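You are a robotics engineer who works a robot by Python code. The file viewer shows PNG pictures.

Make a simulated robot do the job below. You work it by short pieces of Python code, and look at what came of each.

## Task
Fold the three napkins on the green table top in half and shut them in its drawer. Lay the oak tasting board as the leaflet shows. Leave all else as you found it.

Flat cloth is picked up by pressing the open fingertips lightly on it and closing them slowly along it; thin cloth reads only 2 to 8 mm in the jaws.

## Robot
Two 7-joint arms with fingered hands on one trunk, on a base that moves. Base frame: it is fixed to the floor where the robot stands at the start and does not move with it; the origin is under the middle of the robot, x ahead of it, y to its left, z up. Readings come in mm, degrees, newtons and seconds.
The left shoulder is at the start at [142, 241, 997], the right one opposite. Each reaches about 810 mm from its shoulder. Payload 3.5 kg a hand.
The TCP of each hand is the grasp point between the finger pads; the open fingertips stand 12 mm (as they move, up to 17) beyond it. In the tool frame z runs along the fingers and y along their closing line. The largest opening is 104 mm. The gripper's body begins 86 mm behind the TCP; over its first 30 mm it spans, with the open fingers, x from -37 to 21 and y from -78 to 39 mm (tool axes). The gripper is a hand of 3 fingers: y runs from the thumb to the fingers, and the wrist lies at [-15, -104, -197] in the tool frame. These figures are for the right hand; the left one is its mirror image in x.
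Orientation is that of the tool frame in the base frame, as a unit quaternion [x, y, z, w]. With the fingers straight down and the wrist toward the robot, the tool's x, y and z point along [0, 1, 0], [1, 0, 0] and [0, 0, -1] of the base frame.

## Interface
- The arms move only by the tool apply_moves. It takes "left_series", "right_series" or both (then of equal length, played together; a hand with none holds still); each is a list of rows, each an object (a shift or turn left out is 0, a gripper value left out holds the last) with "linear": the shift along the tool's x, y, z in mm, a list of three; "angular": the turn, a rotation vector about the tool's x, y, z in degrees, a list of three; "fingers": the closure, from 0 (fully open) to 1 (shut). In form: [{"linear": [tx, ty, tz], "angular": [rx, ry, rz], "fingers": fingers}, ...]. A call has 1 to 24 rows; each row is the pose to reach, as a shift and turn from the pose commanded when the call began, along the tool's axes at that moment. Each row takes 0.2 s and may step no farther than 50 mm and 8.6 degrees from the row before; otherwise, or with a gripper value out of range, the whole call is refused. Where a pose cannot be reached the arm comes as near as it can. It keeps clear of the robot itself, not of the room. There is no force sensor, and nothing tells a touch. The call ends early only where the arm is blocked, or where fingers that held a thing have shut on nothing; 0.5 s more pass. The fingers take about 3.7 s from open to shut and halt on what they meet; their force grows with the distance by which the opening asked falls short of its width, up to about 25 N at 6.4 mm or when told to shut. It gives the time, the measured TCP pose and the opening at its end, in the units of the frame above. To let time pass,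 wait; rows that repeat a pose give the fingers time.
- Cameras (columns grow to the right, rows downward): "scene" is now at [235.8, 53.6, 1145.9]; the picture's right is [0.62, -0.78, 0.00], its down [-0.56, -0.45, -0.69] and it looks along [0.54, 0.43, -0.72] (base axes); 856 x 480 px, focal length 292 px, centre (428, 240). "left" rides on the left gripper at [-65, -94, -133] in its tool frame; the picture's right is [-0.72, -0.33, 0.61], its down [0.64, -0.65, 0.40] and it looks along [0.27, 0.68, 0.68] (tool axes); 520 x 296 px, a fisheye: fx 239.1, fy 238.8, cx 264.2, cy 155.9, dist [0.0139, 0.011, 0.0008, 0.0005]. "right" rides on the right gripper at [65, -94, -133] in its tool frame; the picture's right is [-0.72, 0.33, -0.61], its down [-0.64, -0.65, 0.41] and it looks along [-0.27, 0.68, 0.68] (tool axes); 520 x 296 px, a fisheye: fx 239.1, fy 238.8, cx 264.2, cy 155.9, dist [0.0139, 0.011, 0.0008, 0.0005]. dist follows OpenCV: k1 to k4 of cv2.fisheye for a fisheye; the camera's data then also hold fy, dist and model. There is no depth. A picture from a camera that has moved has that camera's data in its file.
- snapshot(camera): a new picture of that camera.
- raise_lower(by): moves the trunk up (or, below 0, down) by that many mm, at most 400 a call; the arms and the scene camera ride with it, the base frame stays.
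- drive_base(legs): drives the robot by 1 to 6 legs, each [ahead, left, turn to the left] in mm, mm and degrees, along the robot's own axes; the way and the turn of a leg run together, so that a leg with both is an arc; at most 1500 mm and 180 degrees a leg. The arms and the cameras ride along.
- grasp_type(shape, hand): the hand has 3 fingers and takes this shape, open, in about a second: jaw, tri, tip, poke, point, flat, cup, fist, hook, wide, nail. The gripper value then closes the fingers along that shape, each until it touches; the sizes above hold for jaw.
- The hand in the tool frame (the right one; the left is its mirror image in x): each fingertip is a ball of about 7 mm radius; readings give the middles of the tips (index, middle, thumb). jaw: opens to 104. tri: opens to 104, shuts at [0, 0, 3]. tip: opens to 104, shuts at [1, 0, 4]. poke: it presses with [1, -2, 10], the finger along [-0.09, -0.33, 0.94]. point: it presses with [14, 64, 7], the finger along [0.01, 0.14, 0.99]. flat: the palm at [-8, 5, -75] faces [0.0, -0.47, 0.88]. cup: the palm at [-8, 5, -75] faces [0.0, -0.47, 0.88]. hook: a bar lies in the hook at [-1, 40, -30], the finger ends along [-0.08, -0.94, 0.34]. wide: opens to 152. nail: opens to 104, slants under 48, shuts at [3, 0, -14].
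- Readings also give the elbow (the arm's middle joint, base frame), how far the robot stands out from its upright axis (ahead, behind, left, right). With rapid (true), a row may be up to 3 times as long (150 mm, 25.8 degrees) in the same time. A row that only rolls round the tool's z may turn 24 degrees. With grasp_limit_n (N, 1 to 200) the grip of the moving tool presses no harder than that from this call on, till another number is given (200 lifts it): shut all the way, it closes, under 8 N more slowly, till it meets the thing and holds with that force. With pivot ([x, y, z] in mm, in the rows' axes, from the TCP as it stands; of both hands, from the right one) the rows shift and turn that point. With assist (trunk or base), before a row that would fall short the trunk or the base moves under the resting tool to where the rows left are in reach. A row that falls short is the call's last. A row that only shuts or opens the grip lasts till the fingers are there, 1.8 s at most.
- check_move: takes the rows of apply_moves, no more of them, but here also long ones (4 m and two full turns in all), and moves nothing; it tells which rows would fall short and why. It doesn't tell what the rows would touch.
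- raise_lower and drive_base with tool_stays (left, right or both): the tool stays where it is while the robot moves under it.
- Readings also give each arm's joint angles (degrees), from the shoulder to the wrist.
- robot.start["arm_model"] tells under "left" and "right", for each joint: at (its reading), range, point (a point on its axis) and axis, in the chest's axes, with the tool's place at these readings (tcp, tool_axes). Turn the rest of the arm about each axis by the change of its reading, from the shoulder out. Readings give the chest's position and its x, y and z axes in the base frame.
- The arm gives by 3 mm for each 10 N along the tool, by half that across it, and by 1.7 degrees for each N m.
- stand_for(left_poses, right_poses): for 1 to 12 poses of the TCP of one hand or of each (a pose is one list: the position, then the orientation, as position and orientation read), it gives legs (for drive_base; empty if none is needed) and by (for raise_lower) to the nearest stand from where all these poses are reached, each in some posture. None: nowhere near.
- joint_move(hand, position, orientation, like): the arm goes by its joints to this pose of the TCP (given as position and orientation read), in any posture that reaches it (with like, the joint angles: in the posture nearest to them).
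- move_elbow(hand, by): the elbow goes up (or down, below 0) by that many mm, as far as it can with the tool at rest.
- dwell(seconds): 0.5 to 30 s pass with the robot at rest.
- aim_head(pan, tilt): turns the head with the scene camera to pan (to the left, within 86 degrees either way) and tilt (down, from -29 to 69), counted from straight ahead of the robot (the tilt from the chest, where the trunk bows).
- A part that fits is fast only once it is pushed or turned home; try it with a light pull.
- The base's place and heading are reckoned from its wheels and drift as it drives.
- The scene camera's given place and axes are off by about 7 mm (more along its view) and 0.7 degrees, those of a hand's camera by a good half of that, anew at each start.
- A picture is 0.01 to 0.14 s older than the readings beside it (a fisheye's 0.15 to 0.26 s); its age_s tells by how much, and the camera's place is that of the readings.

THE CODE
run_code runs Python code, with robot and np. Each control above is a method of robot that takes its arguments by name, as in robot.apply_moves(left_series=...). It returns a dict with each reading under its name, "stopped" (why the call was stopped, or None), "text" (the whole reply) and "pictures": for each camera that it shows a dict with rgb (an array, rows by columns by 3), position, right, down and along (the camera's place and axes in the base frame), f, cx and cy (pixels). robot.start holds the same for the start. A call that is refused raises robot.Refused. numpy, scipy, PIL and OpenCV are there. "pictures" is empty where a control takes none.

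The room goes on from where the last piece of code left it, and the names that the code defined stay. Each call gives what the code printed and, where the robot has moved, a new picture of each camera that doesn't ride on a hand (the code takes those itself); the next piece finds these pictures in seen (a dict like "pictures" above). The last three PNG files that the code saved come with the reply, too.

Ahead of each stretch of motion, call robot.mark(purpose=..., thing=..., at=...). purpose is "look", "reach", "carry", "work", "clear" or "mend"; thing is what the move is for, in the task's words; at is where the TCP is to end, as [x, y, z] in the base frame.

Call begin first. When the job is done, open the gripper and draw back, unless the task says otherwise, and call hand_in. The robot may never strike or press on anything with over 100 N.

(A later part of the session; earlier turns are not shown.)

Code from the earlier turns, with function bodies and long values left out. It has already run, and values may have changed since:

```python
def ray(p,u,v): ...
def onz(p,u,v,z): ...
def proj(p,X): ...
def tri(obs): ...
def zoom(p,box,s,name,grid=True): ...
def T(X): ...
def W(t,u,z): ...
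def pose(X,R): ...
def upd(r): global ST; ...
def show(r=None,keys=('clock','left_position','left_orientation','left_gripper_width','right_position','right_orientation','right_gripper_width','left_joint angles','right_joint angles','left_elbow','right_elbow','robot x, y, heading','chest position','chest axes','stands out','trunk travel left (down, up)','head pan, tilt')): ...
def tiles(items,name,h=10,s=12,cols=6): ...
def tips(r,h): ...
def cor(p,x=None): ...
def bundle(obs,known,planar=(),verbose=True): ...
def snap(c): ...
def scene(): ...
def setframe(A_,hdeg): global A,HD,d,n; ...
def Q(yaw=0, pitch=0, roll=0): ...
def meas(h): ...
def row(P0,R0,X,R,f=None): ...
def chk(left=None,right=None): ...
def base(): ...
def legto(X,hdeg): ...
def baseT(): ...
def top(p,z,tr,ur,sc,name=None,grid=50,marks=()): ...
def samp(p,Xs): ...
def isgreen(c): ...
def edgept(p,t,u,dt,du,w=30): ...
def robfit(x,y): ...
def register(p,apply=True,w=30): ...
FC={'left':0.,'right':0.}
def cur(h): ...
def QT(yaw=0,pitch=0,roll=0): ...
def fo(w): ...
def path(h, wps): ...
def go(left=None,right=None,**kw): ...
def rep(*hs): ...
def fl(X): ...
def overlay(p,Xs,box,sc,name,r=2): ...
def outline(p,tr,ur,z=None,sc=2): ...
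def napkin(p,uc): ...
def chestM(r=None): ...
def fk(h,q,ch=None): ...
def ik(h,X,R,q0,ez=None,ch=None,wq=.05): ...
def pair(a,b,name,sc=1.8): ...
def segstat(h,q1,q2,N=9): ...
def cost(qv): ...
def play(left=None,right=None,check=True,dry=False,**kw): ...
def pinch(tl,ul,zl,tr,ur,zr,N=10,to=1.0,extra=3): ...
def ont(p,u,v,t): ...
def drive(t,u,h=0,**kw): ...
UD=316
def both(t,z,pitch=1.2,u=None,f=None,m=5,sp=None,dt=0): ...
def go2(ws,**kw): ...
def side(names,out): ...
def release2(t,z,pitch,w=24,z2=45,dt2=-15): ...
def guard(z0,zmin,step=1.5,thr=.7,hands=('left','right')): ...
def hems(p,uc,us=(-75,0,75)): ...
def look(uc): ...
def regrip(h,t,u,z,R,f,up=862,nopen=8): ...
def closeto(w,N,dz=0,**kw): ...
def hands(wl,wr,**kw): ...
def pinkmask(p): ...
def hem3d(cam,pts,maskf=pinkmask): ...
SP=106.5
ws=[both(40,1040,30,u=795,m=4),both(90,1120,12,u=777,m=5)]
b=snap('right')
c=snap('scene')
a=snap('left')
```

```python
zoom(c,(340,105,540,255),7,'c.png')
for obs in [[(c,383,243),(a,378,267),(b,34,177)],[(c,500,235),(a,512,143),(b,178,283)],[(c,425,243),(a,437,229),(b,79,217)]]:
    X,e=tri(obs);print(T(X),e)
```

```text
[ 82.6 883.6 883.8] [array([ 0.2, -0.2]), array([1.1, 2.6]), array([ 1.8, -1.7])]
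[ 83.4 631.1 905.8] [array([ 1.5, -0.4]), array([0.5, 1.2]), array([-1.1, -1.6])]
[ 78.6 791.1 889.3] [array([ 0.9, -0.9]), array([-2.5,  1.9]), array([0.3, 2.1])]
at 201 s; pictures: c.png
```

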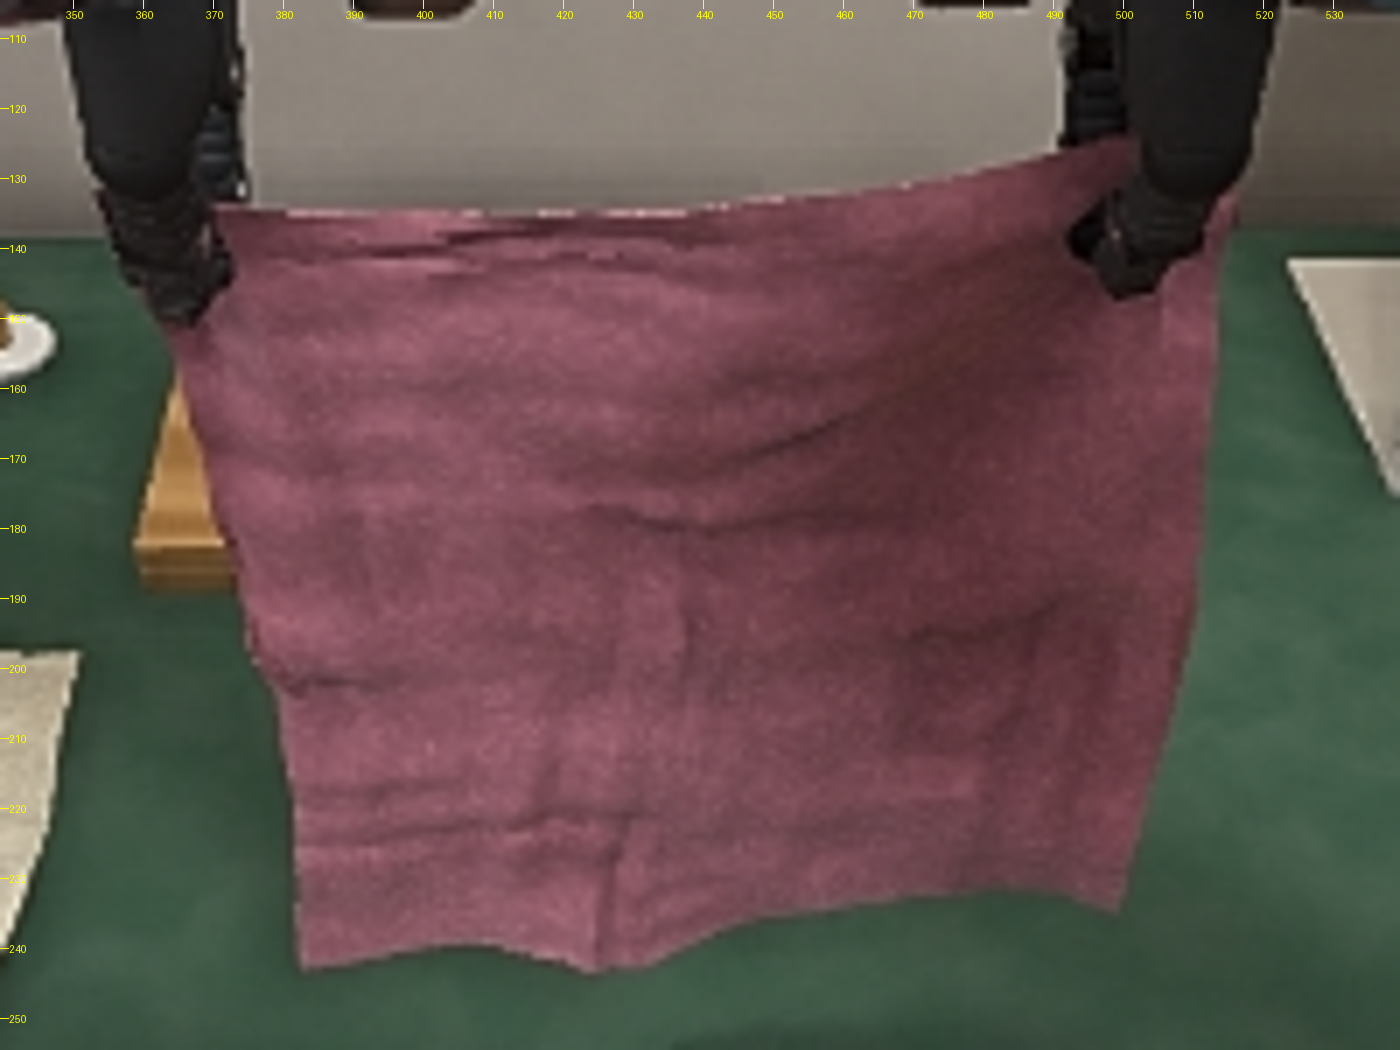

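```python
robot.mark(purpose='carry',thing='pink napkin',at=fl(W(-72,UD+SP,1120)))
drive(-650,335)
c=snap('scene');register(c);rep()
top(c,683,(-280,20),(100,530),3,'t.png')
```

```text
leg [-158.6 -462.7    0.5] base [-645.3  347.8   -0.1]
reg: dt 2.3 dH 0.17 n 66/66 du 8.7 [8.7] 34 0
reg: dt 0.0 dH 0.00 n 65/65 du -0.1 [-0.1] 34 0
base [-646.6  341.1   -0.3]
left T [ -70.2  430.3 1120.1] w 0.0  q [83.8, 22.2, -55.5, 103.9, 35.4, -101.1, 58.1] elb [-295.9  672.  1151. ] tips [[-5.4, 1.7, 4.0], [10.9, 1.9, 4.1], [2.2, -6.9, 3.1]]
right T [ -69.8  217.3 1120.3] w 5.0  q [77.7, 23.6, -46.9, 106.3, 32.5, -102.0, 50.2] elb [-310.2   -2.  1125. ] tips [[7.0, 8.0, 2.9], [-10.7, 6.9, 2.1], [0.0, -5.0, 1.4]]
t 204.8 chest z 1205.2
at 205 s; pictures: scene, t.png
```

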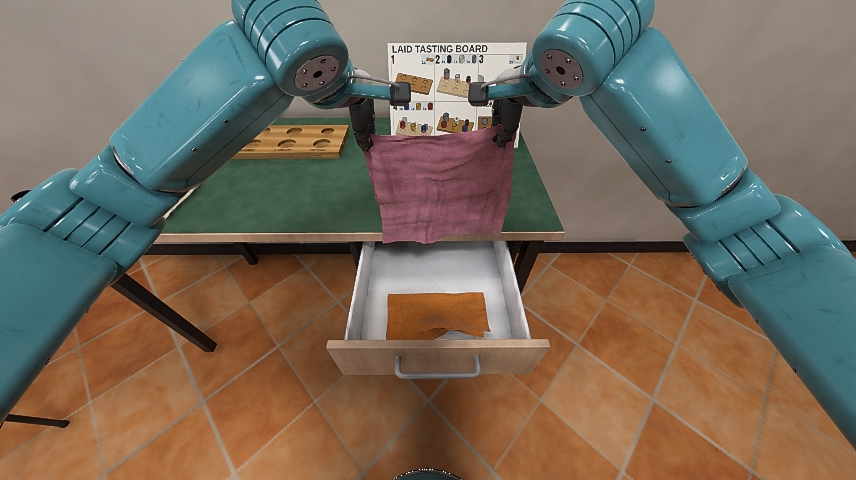

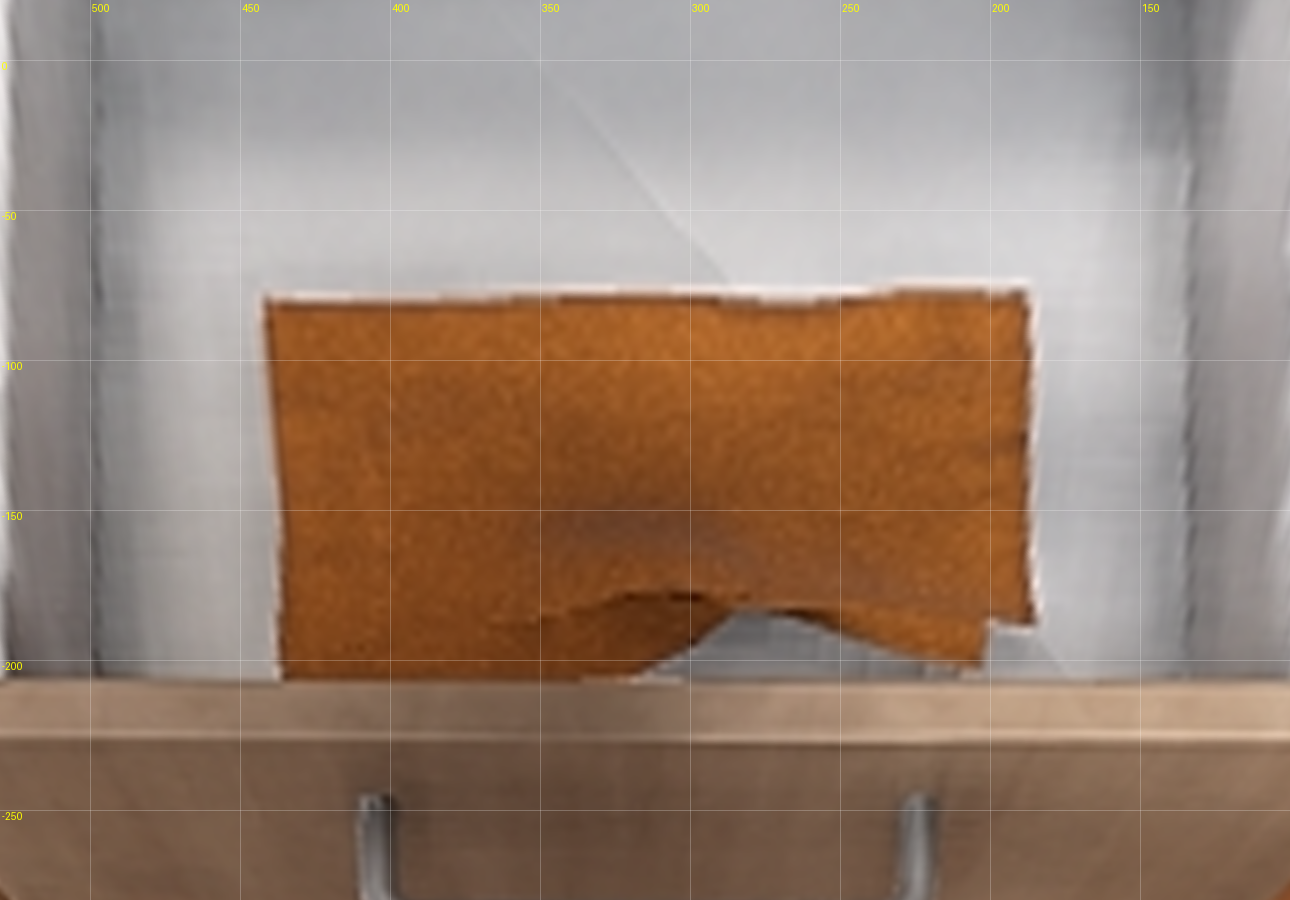

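```python
UC=314
def two(t,z,p,dt=0,dz=0,m=4,f=None,u=None,sp=None):
    u=UC if u is None else u;sp=SP if sp is None else sp
    return (W(t,u+sp,z),QT(0,p),f,m),(W(t+dt,u-sp,z+dz),QT(0,p),f,m)
robot.mark(purpose='work',thing='pink napkin',at=fl(W(-80,UC+SP,935)))
go2([two(-80,935,4,0,-19,m=8)])
b=snap('right');c=snap('scene');a=snap('left')
pair(a,b,'ab.png');zoom(c,(340,190,540,350),6,'c.png')
```

```text
left T [-80.2 420.3 934.7] w 0.0 err [-0.2 -0.2 -0.3] [ 0.2 -0.   0. ] q [65.8, 23.2, -64.2, 99.8, 25.7, -87.2, 62.4] elb [-328.7  675.3 1063. ] tips [[-5.4, 1.7, 4.0], [10.9, 1.9, 4.1], [2.2, -6.9, 3.1]]
right T [-80.1 208.  915.5] w 5.0 err [-0.1  0.5 -0.5] [-0.  0.  0.] q [56.6, 28.0, -54.8, 102.3, 23.0, -83.9, 53.7] elb [-363.8  -21.  1035. ] tips [[7.0, 8.0, 2.9], [-10.7, 6.9, 2.1], [0.0, -5.0, 1.4]]
t 207.3 chest z 1205.6
at 208 s; pictures: scene, ab.png, c.png
```

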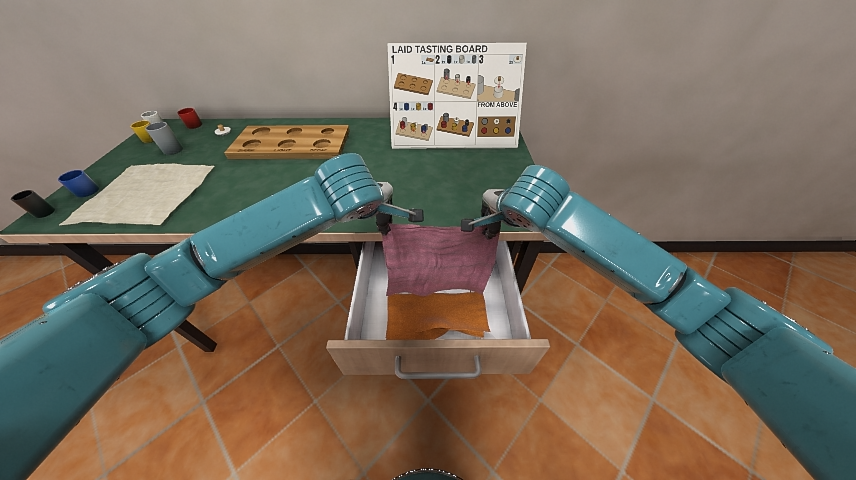

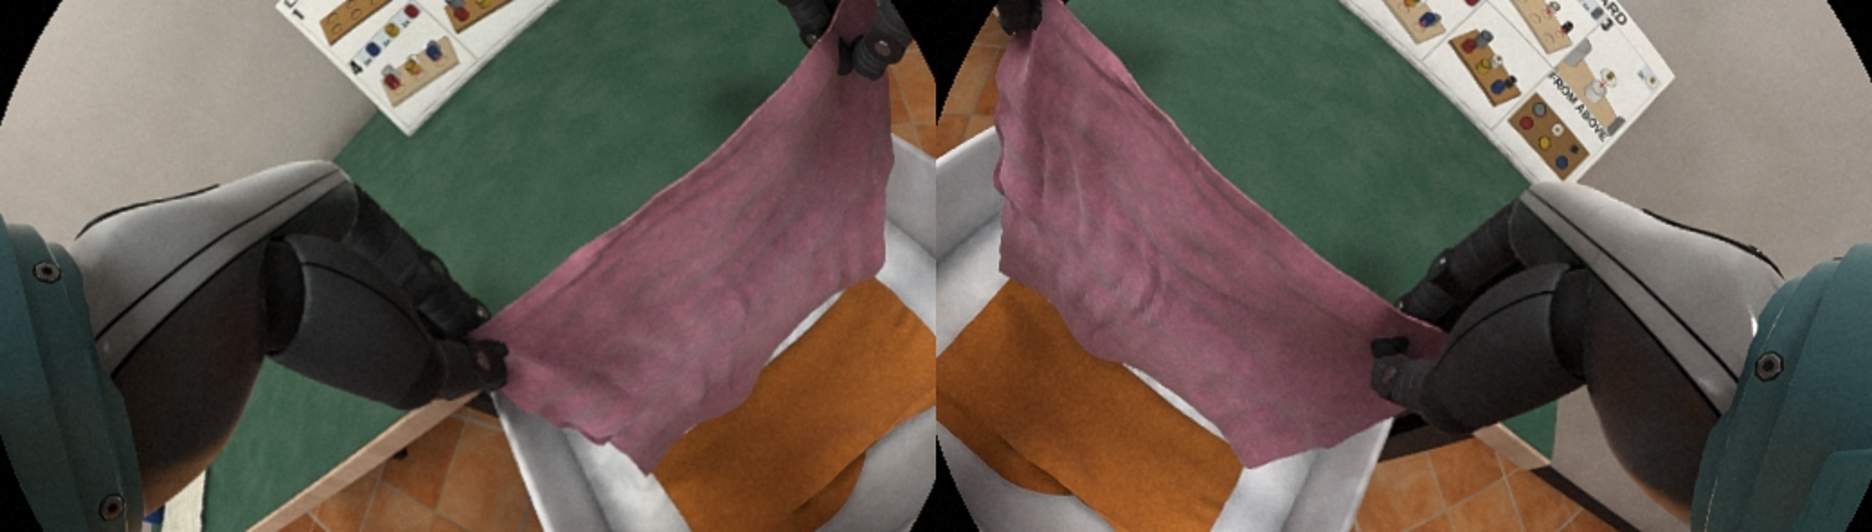

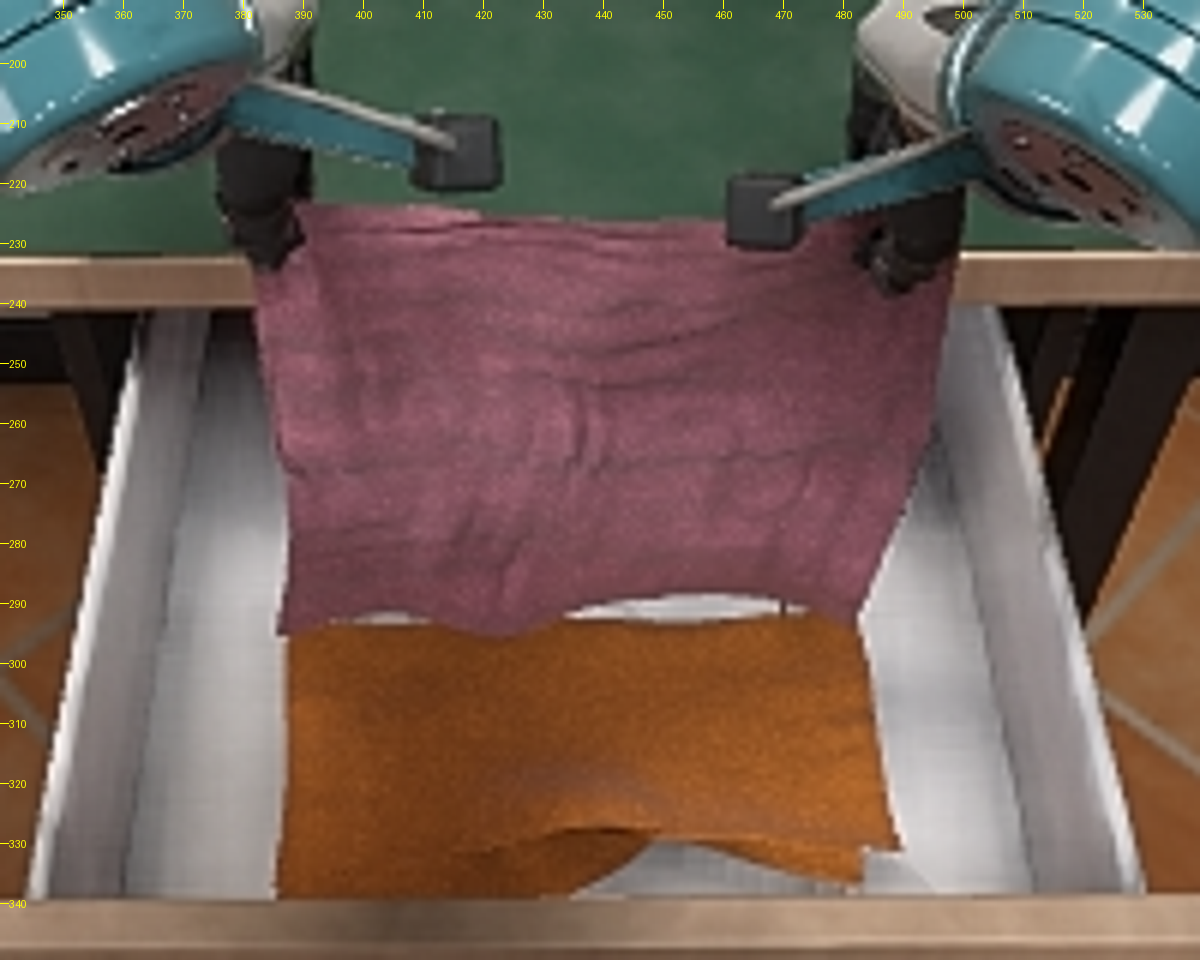

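```python
for obs in [[(c,385.5,295),(a,360,264),(b,35,150)],[(c,482.5,294),(a,490,150),(b,175,260)]]:
    X,e=tri(obs);print(T(X),e)
robot.mark(purpose='work',thing='pink napkin',at=fl(W(-165,UC+SP,865)))
go2([two(-86,918,4,0,-19,m=2),two(-125,905,6,0,-19,m=3),two(-165,865,6,0,-19,m=4)])
b=snap('right');c=snap('scene');a=snap('left')
pair(a,b,'ab.png');zoom(c,(340,210,540,370),6,'c.png')
```

```text
[-99.5 441.2 705.5] [array([0.8, 0.3]), array([-1.1,  0.6]), array([ 0.1, -0.5])]
[-92.5 188.4 701.8] [array([ 1.6, -0.9]), array([-1.1,  0.6]), array([-2.4,  0.5])]
left T [-165.8  420.   864.5] w 0.0 err [-0.8 -0.5 -0.5] [ 0.2 -0.3 -0. ] q [53.5, 28.6, -71.7, 115.2, 11.9, -88.9, 73.7] elb [-373.7  701.1 1017. ] tips [[-5.4, 1.7, 4.0], [10.9, 1.9, 4.1], [2.2, -6.9, 3.1]]
right T [-165.5  207.8  846.1] w 5.0 err [-0.5  0.3  0.1] [ 0.1 -0.  -0. ] q [42.3, 34.5, -60.5, 116.9, 9.1, -82.5, 64.3] elb [-423.3  -50.6  996. ] tips [[7.0, 8.0, 2.9], [-10.7, 6.9, 2.1], [0.0, -5.0, 1.4]]
t 209.9 chest z 1205.4
at 210 s; pictures: scene, ab.png, c.png
```

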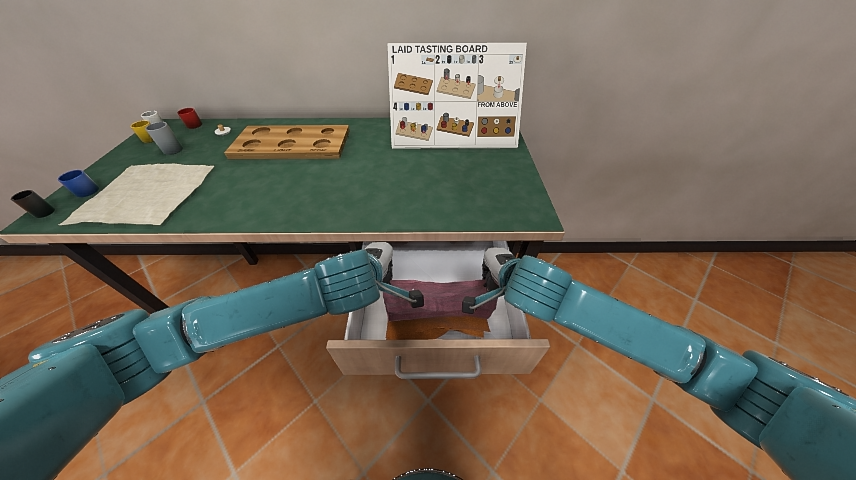

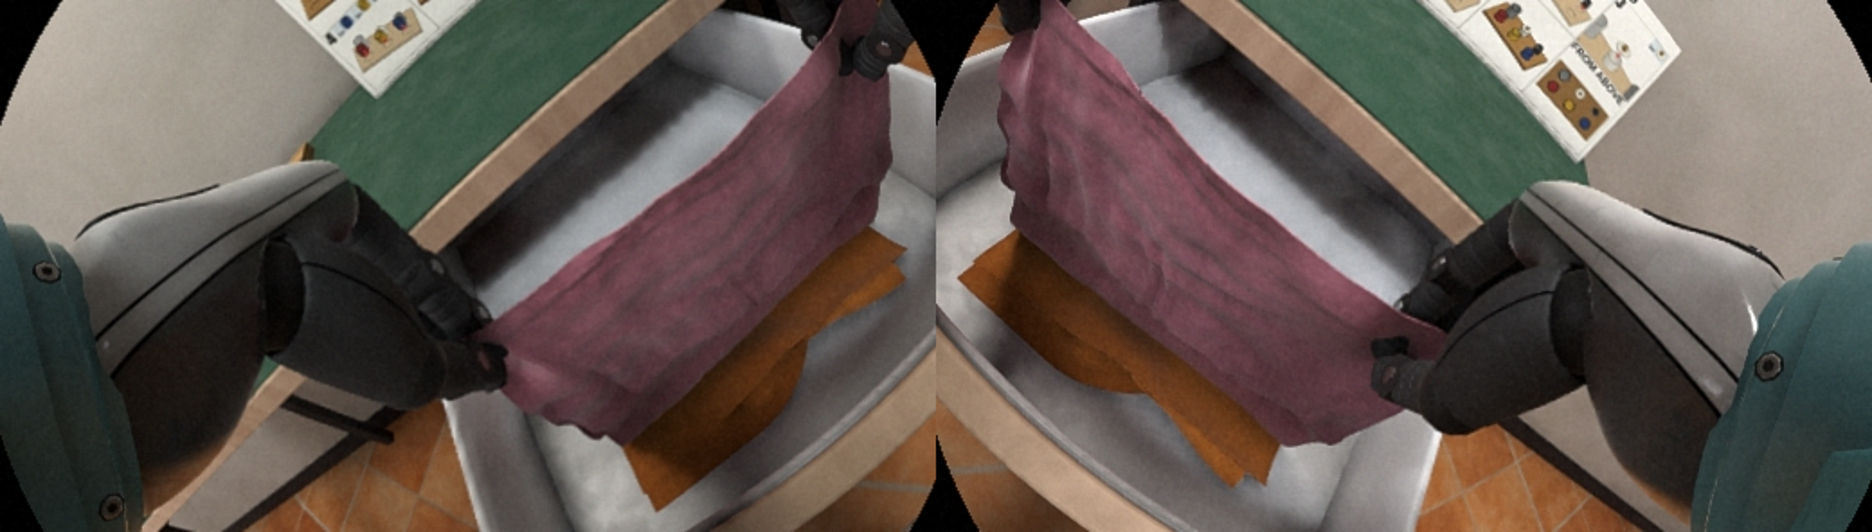

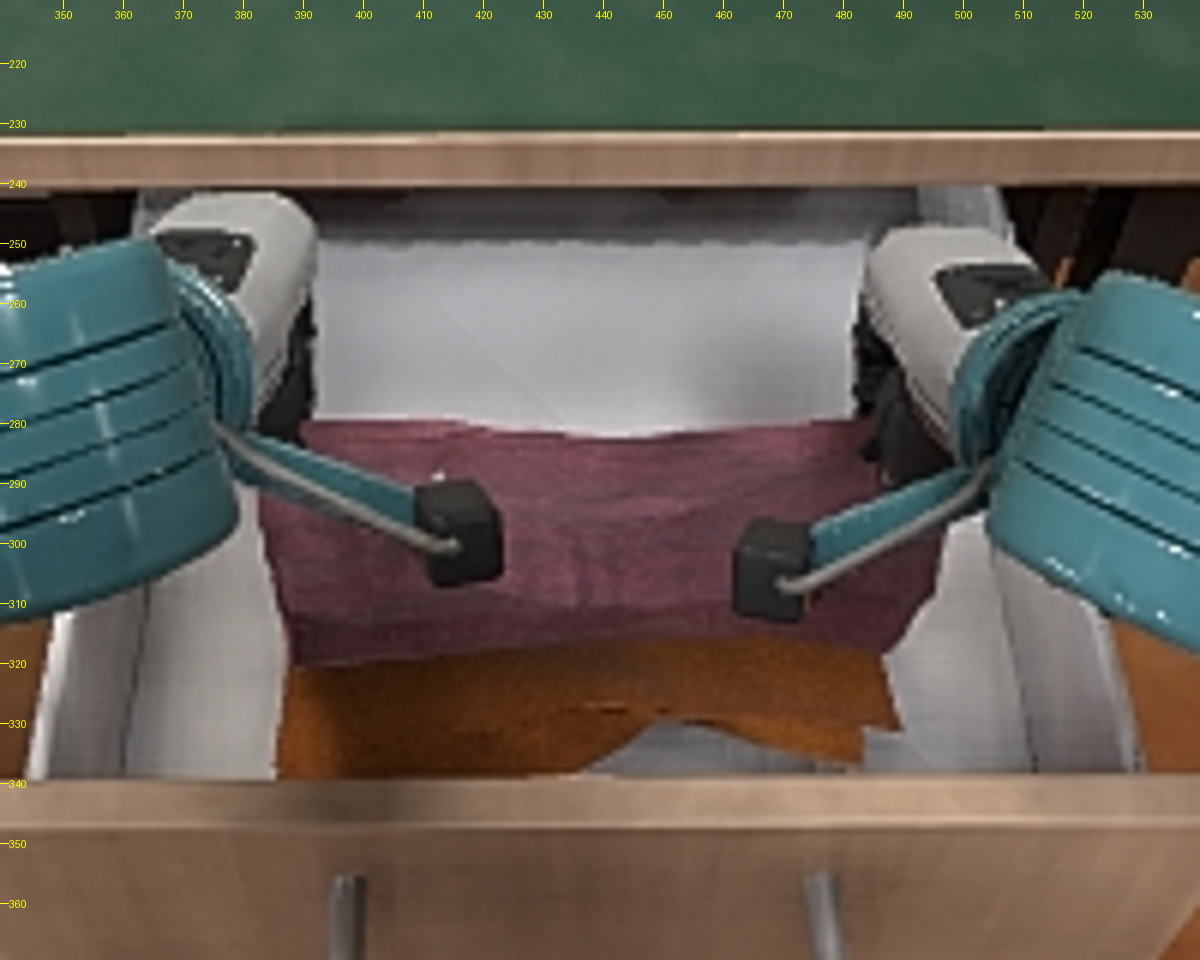

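```python
robot.mark(purpose='work',thing='pink napkin',at=fl(W(-220,UC+SP,808)))
go2([two(-220,808,-14,0,-19,m=5)])
b=snap('right');c=snap('scene');a=snap('left')
pair(a,b,'ab.png');zoom(c,(340,230,540,390),6,'c.png');top(c,686,(-230,-30),(130,500),3,'t.png')
```

```text
left T [-220.3  420.5  808. ] w 0.0 err [-0.3 -0.   0. ] [0.2 0.  0. ] q [50.7, 27.0, -70.2, 108.9, 28.3, -90.3, 70.5] elb [-380.5  694.  1006. ] tips [[-5.4, 1.7, 4.0], [11.2, 3.4, 3.8], [2.3, -5.2, 2.9]]
right T [-220.4  207.6  789.2] w 5.0 err [-0.4  0.1  0.2] [0.3 0.1 0.1] q [40.4, 32.4, -59.4, 110.3, 25.1, -86.8, 60.1] elb [-426.3  -41.   987. ] tips [[7.0, 8.0, 2.9], [-10.7, 6.9, 2.1], [0.0, -5.0, 1.4]]
t 211.4 chest z 1205.5
at 211 s; pictures: scene, ab.png, c.png, t.png
```

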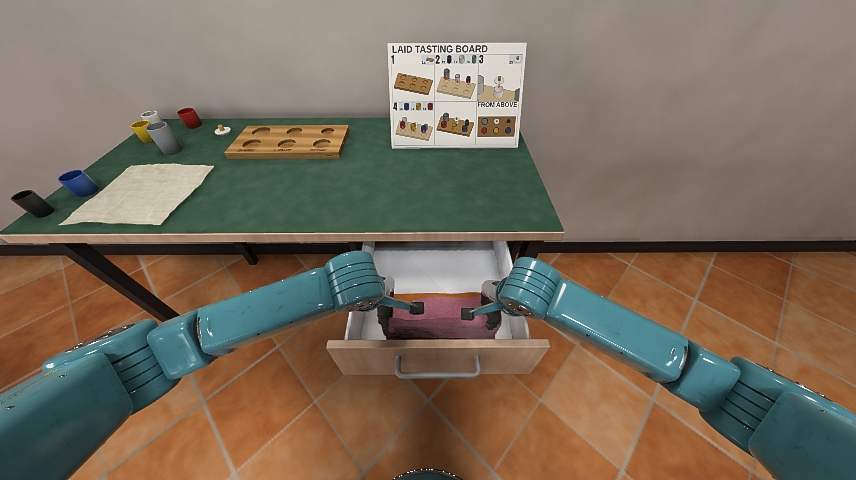

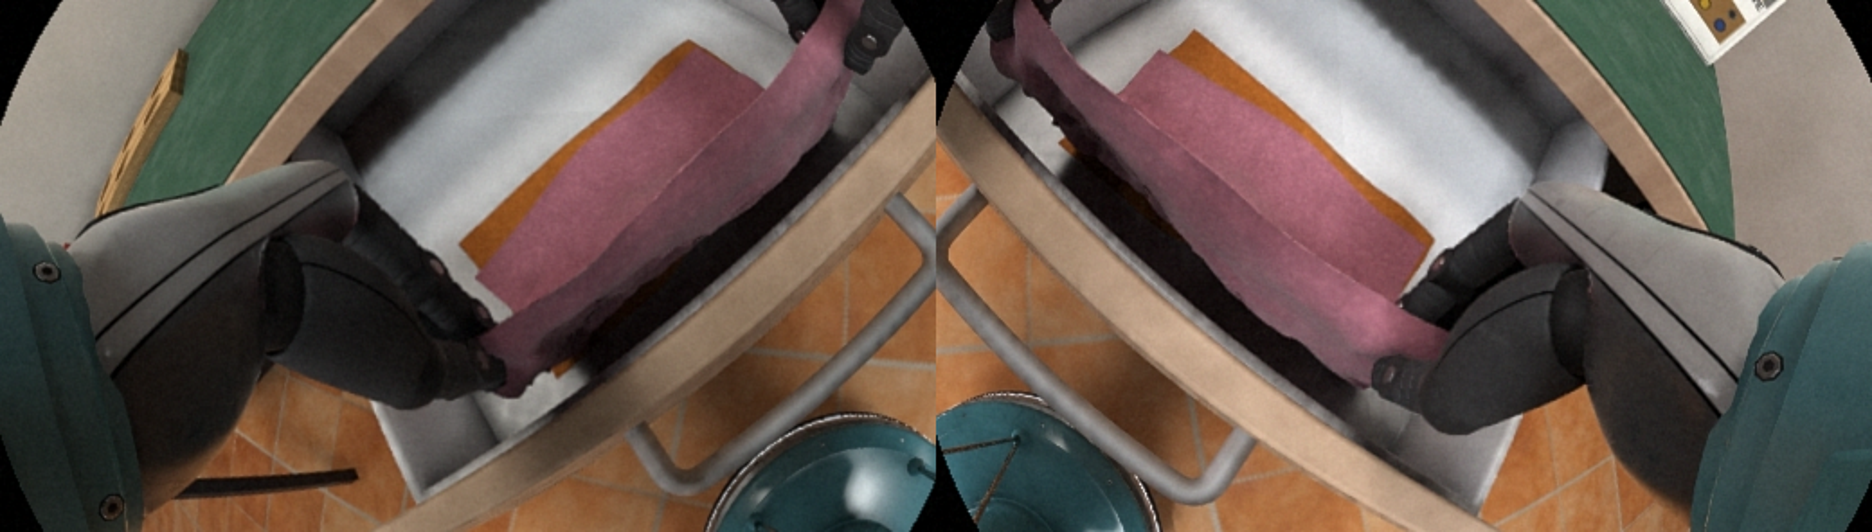

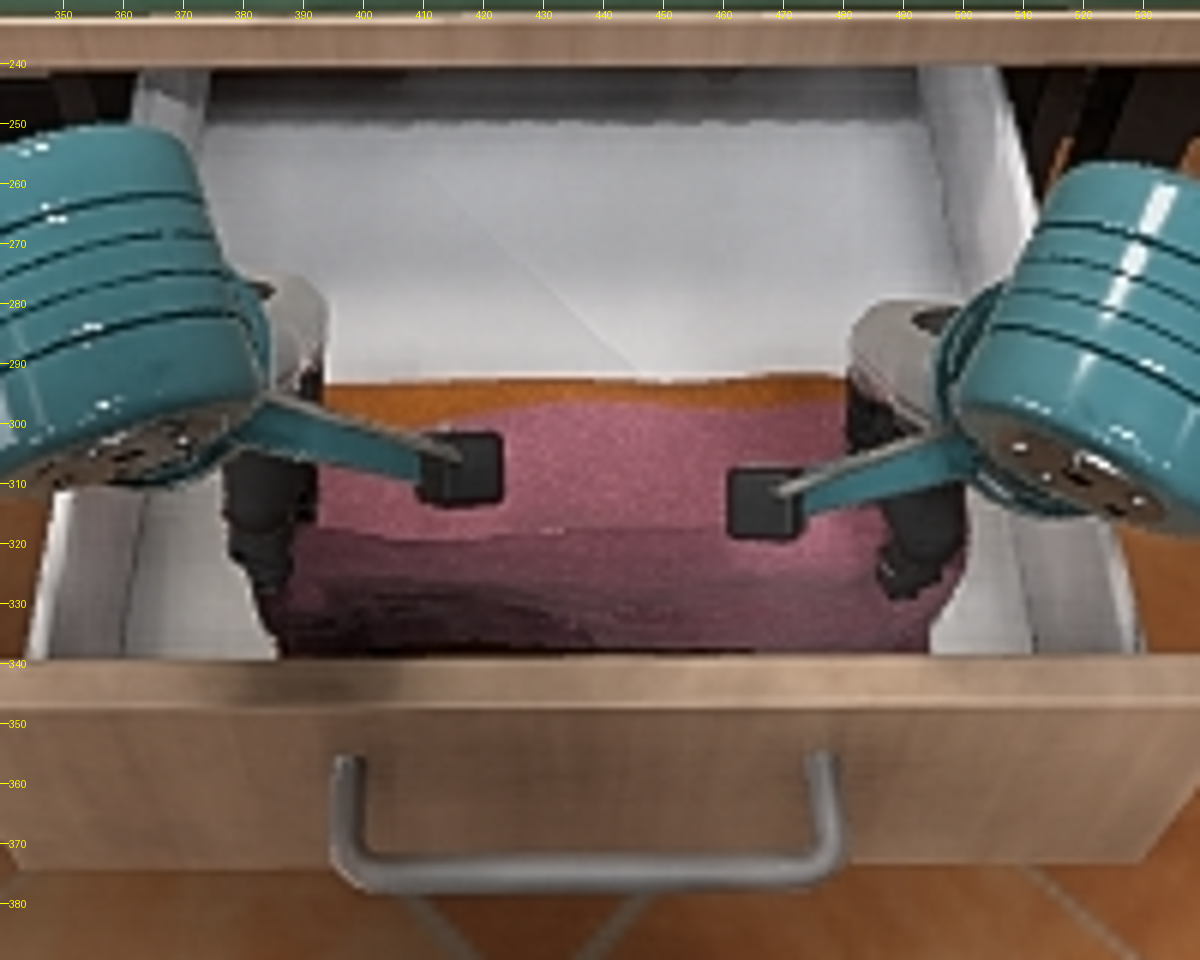

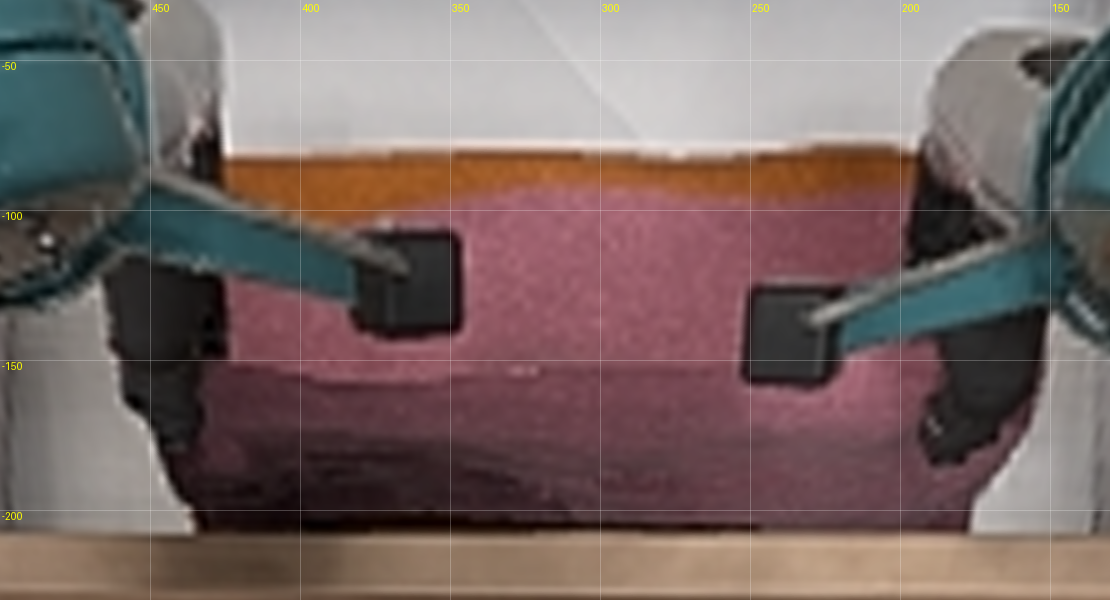

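```python
for obs in [[(a,265,153),(b,124,28)],[(a,388,25),(b,274,137)]]:
    X,e=tri(obs);print(T(X),e)
top(a,686,(-260,-30),(130,500),3,'ta.png');top(b,686,(-260,-30),(130,500),3,'tb.png')
```

```text
[-117.5  442.9  683.5] [array([-0., -0.]), array([-0.,  0.])]
[-86.7 187.3 676.8] [array([-0.8, -1.1]), array([-1. ,  0.9])]
at 211 s; pictures: ta.png, tb.png
```

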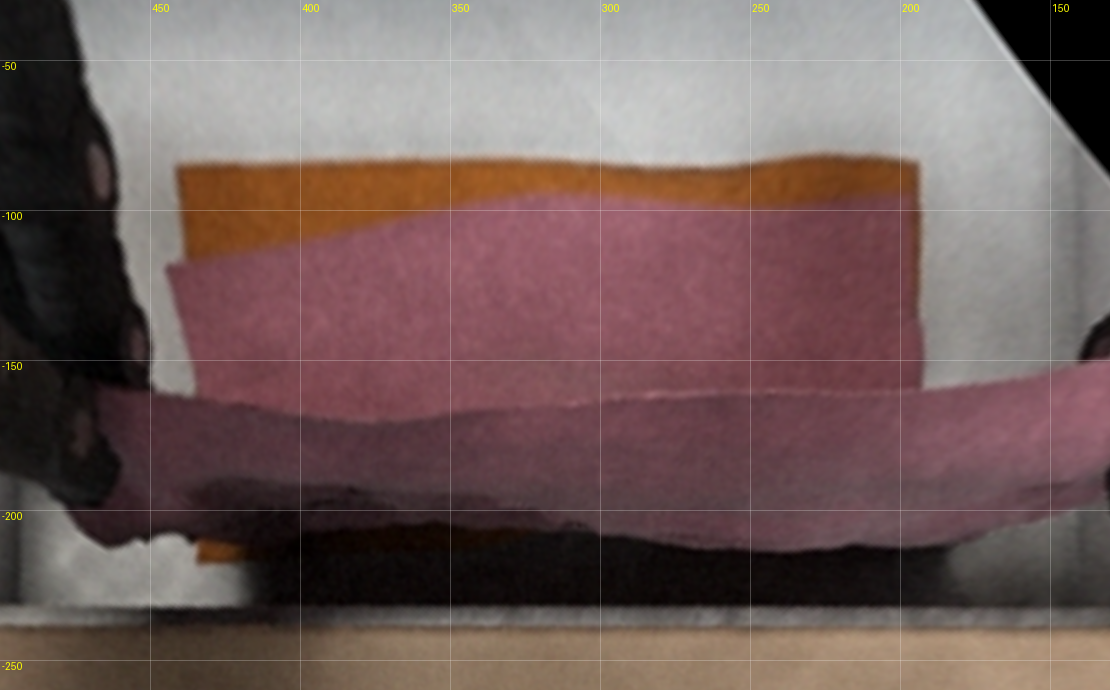

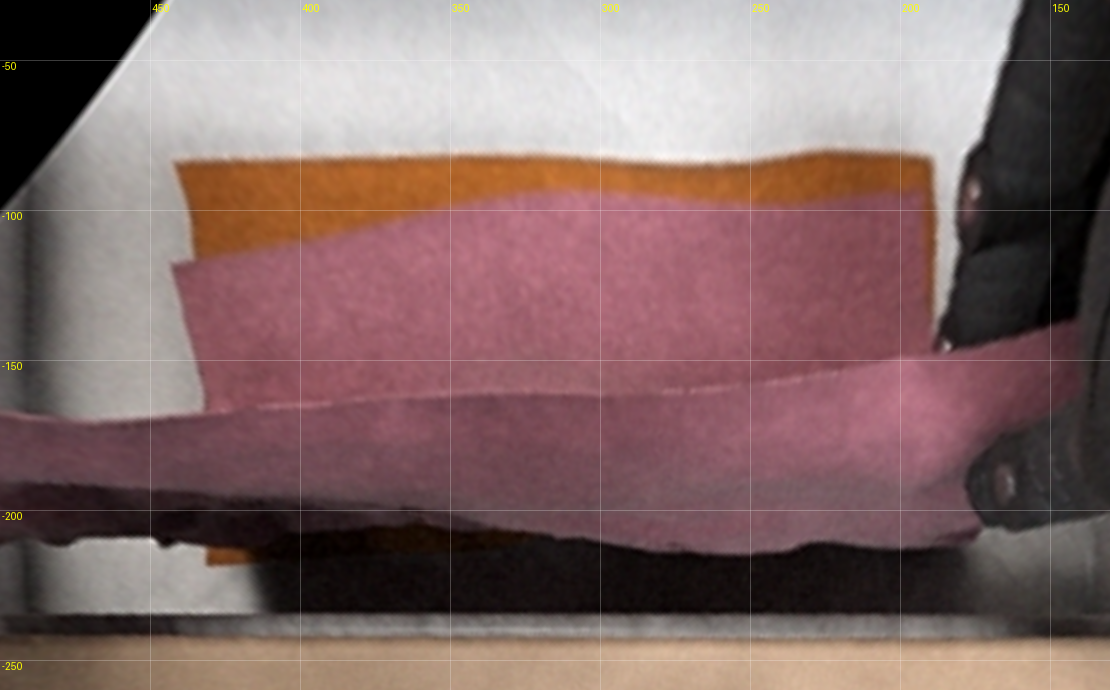

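```python
robot.mark(purpose='work',thing='pink napkin',at=fl(W(-122,428,707)))
ws=[two(-185,797,-20,0,-18,m=3,u=316),two(-146,768,-26,-2,-16,m=3,u=319),two(-125,733,-30,2,-8,m=3,u=321),two(-122,707,-30,3,0,m=3,u=321.5)]
go2(ws)
b=snap('right');c=snap('scene');a=snap('left')
pair(a,b,'ab.png');top(a,690,(-260,-30),(130,500),3,'ta.png');top(c,690,(-260,-30),(130,500),3,'t.png')
```

```text
left T [-123.   427.4  707.2] w 0.0 err [-1.  -0.6  0.2] [-0.1 -0.1  0.3] q [57.9, 5.7, -65.3, 45.3, 44.6, -69.3, 37.9] elb [-339.1  584.5 1020. ] tips [[-5.4, 1.7, 4.0], [11.2, 3.4, 3.8], [2.3, -5.2, 2.9]]
right T [-118.9  215.2  707.2] w 5.0 err [0.1 0.2 0.2] [-0.2  0.2 -0.1] q [55.1, 8.4, -57.1, 47.1, 40.0, -71.2, 32.0] elb [-350.3   78.3 1011. ] tips [[7.0, 8.0, 2.9], [-10.7, 6.9, 2.1], [0.0, -5.0, 1.4]]
t 214.4 chest z 1205.5
at 215 s; pictures: scene, ab.png, ta.png, t.png
```

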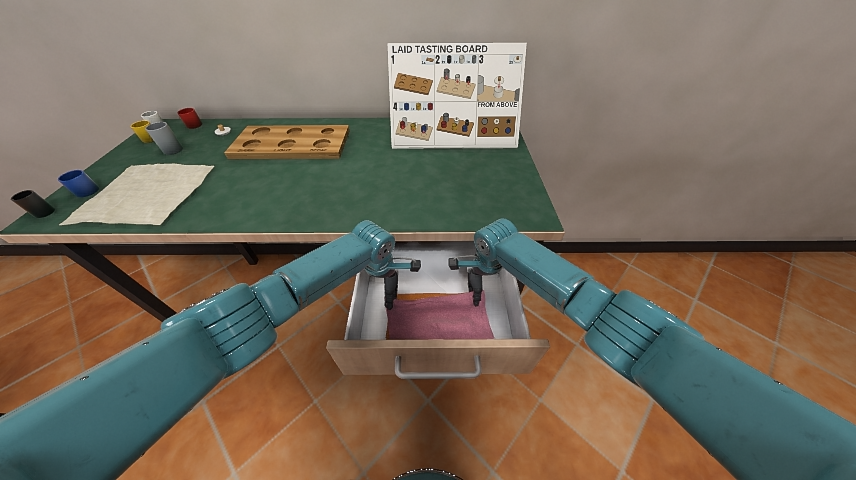

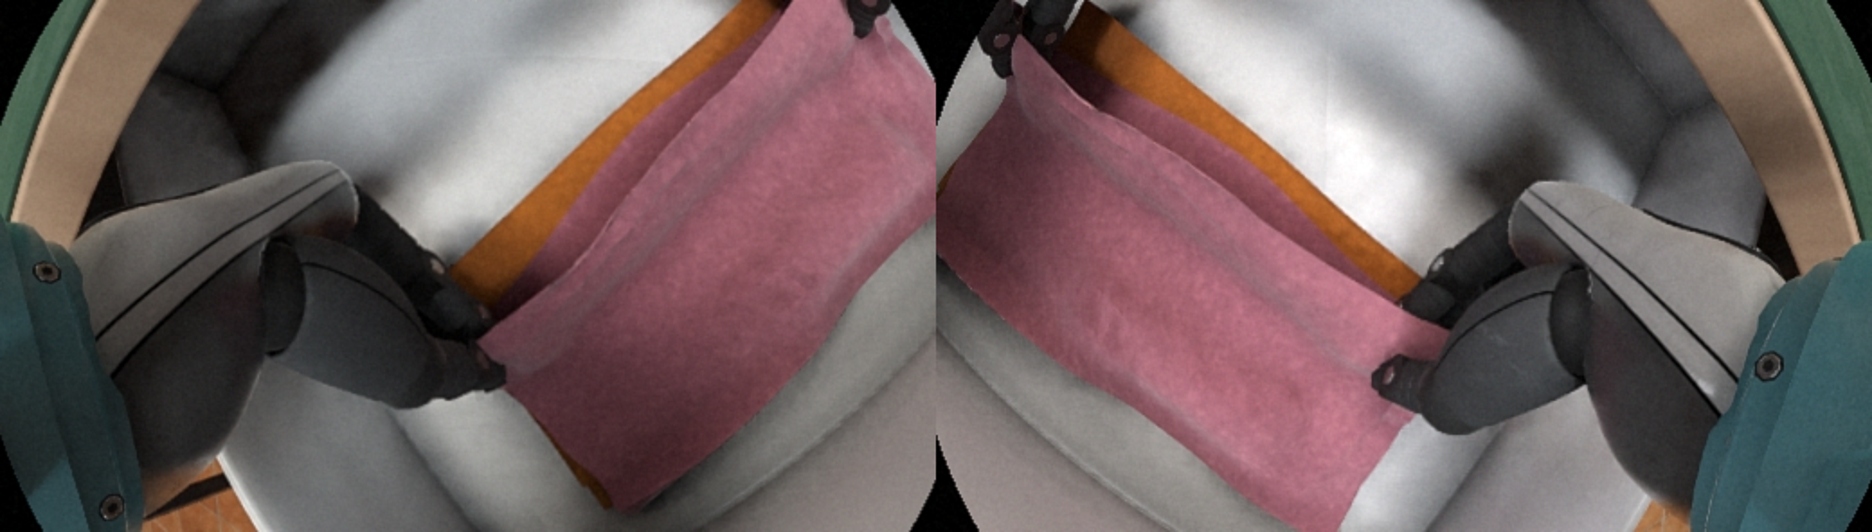

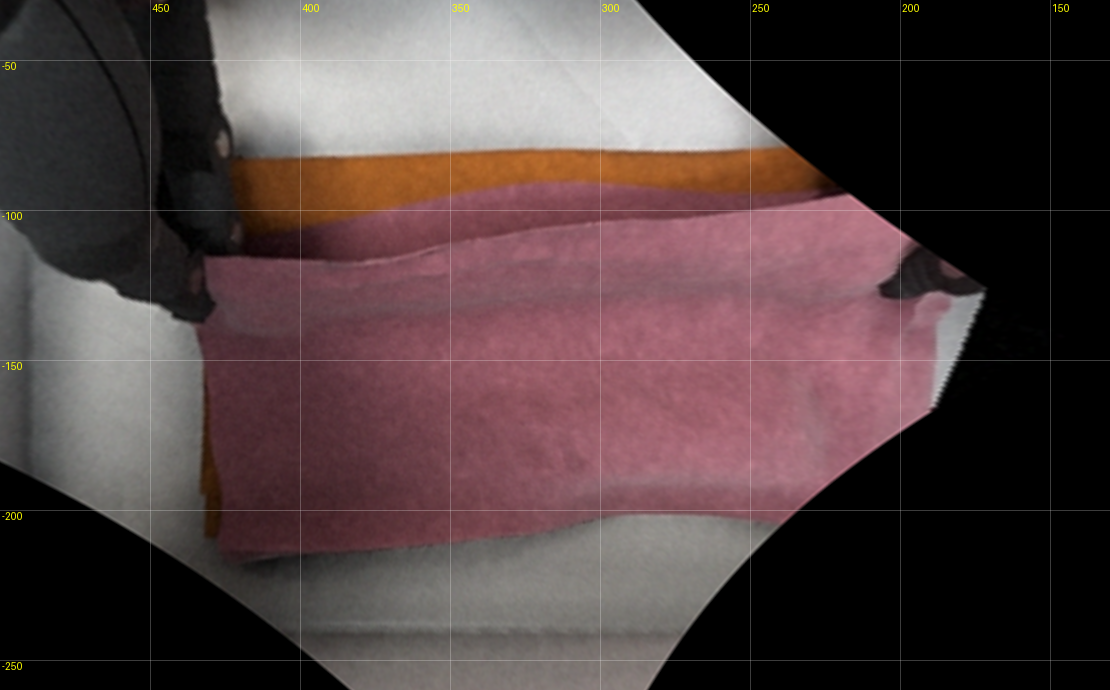

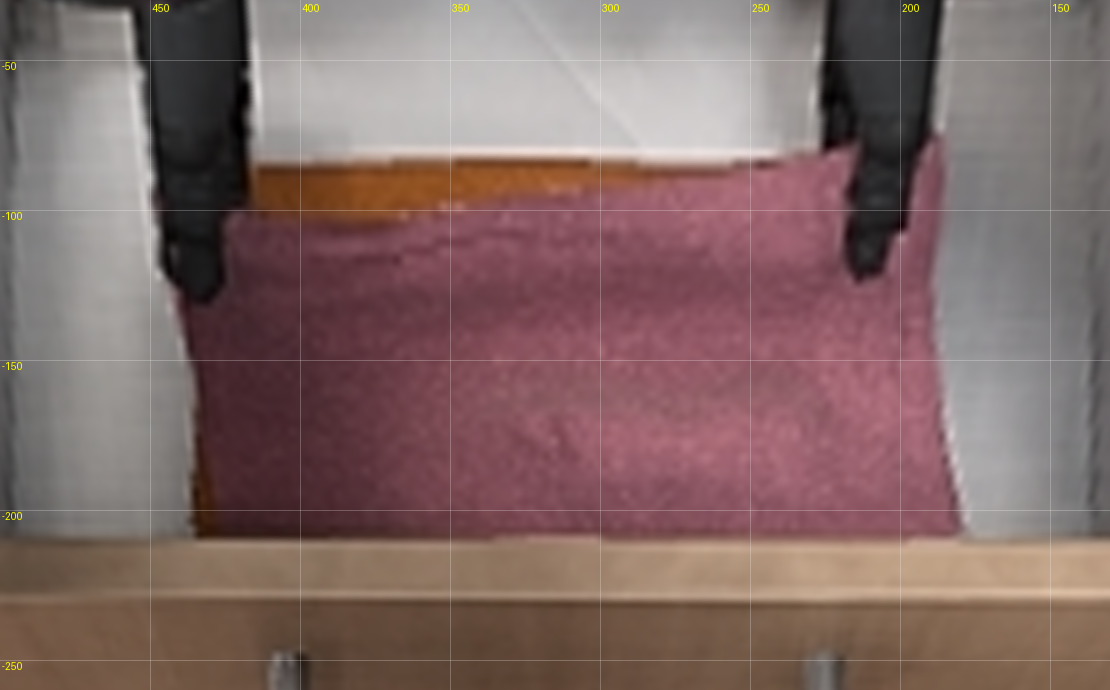

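```python
robot.mark(purpose='clear',thing='pink napkin',at=fl(W(-120,428,880)))
f=fo(26)
w=two(-122,707,-30,3,0,u=321.5)
try: play(left=[(w[0][0],w[0][1],f)]*4,right=[(w[1][0],w[1][1],f)]*4,check=False)
except Exception as e: print('EXC',e)
FC['left']=FC['right']=f
go2([two(-96,715,-20,3,0,u=321.5,m=3),two(-100,770,-8,0,0,u=321.5,m=3),two(-130,890,0,0,0,u=330,sp=120,m=4)])
b=snap('right');c=snap('scene');a=snap('left')
pair(a,b,'ab.png');top(a,690,(-260,-30),(130,500),3,'ta.png');top(c,690,(-260,-30),(130,500),3,'t.png')
```

```text
left T [-123.   427.4  707.4] w 25.6 err [-1.  -0.6  0.4] [-0.1 -0.1  0.3] q [57.9, 5.7, -65.3, 45.3, 44.6, -69.4, 37.9] elb [-339.1  584.5 1020. ] tips [[-5.3, 20.8, 4.5], [10.6, 19.9, 4.0], [0.4, -22.5, 2.9]]
right T [-119.   214.9  707.1] w 24.5 err [ 0.  -0.1  0.1] [-0.2  0.1 -0.1] q [55.0, 8.5, -57.1, 47.2, 40.0, -71.2, 32.0] elb [-350.3   78.3 1011. ] tips [[6.5, 20.3, 3.8], [-10.3, 19.8, 4.1], [0.4, -21.4, 3.6]]
t 216.2 chest z 1205.5
left T [-130.6  449.7  889.6] w 25.6 err [-0.6 -0.3 -0.4] [ 0.1 -0.3  0. ] q [59.3, 31.0, -65.9, 109.2, 26.1, -86.8, 66.0] elb [-358.9  712.7 1044. ] tips [[-5.3, 20.8, 4.5], [10.6, 19.9, 4.0], [0.4, -22.5, 2.9]]
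right T [-129.8  209.5  890.7] w 24.5 err [ 0.2 -0.5  0.7] [-0.2 -0.   0.2] q [52.3, 30.8, -56.5, 110.2, 23.2, -88.0, 58.0] elb [-382.4  -34.5 1022. ] tips [[6.5, 20.3, 3.8], [-10.3, 19.8, 4.1], [0.4, -21.4, 3.6]]
t 218.7 chest z 1205.3
at 219 s; pictures: scene, ab.png, ta.png, t.png
```

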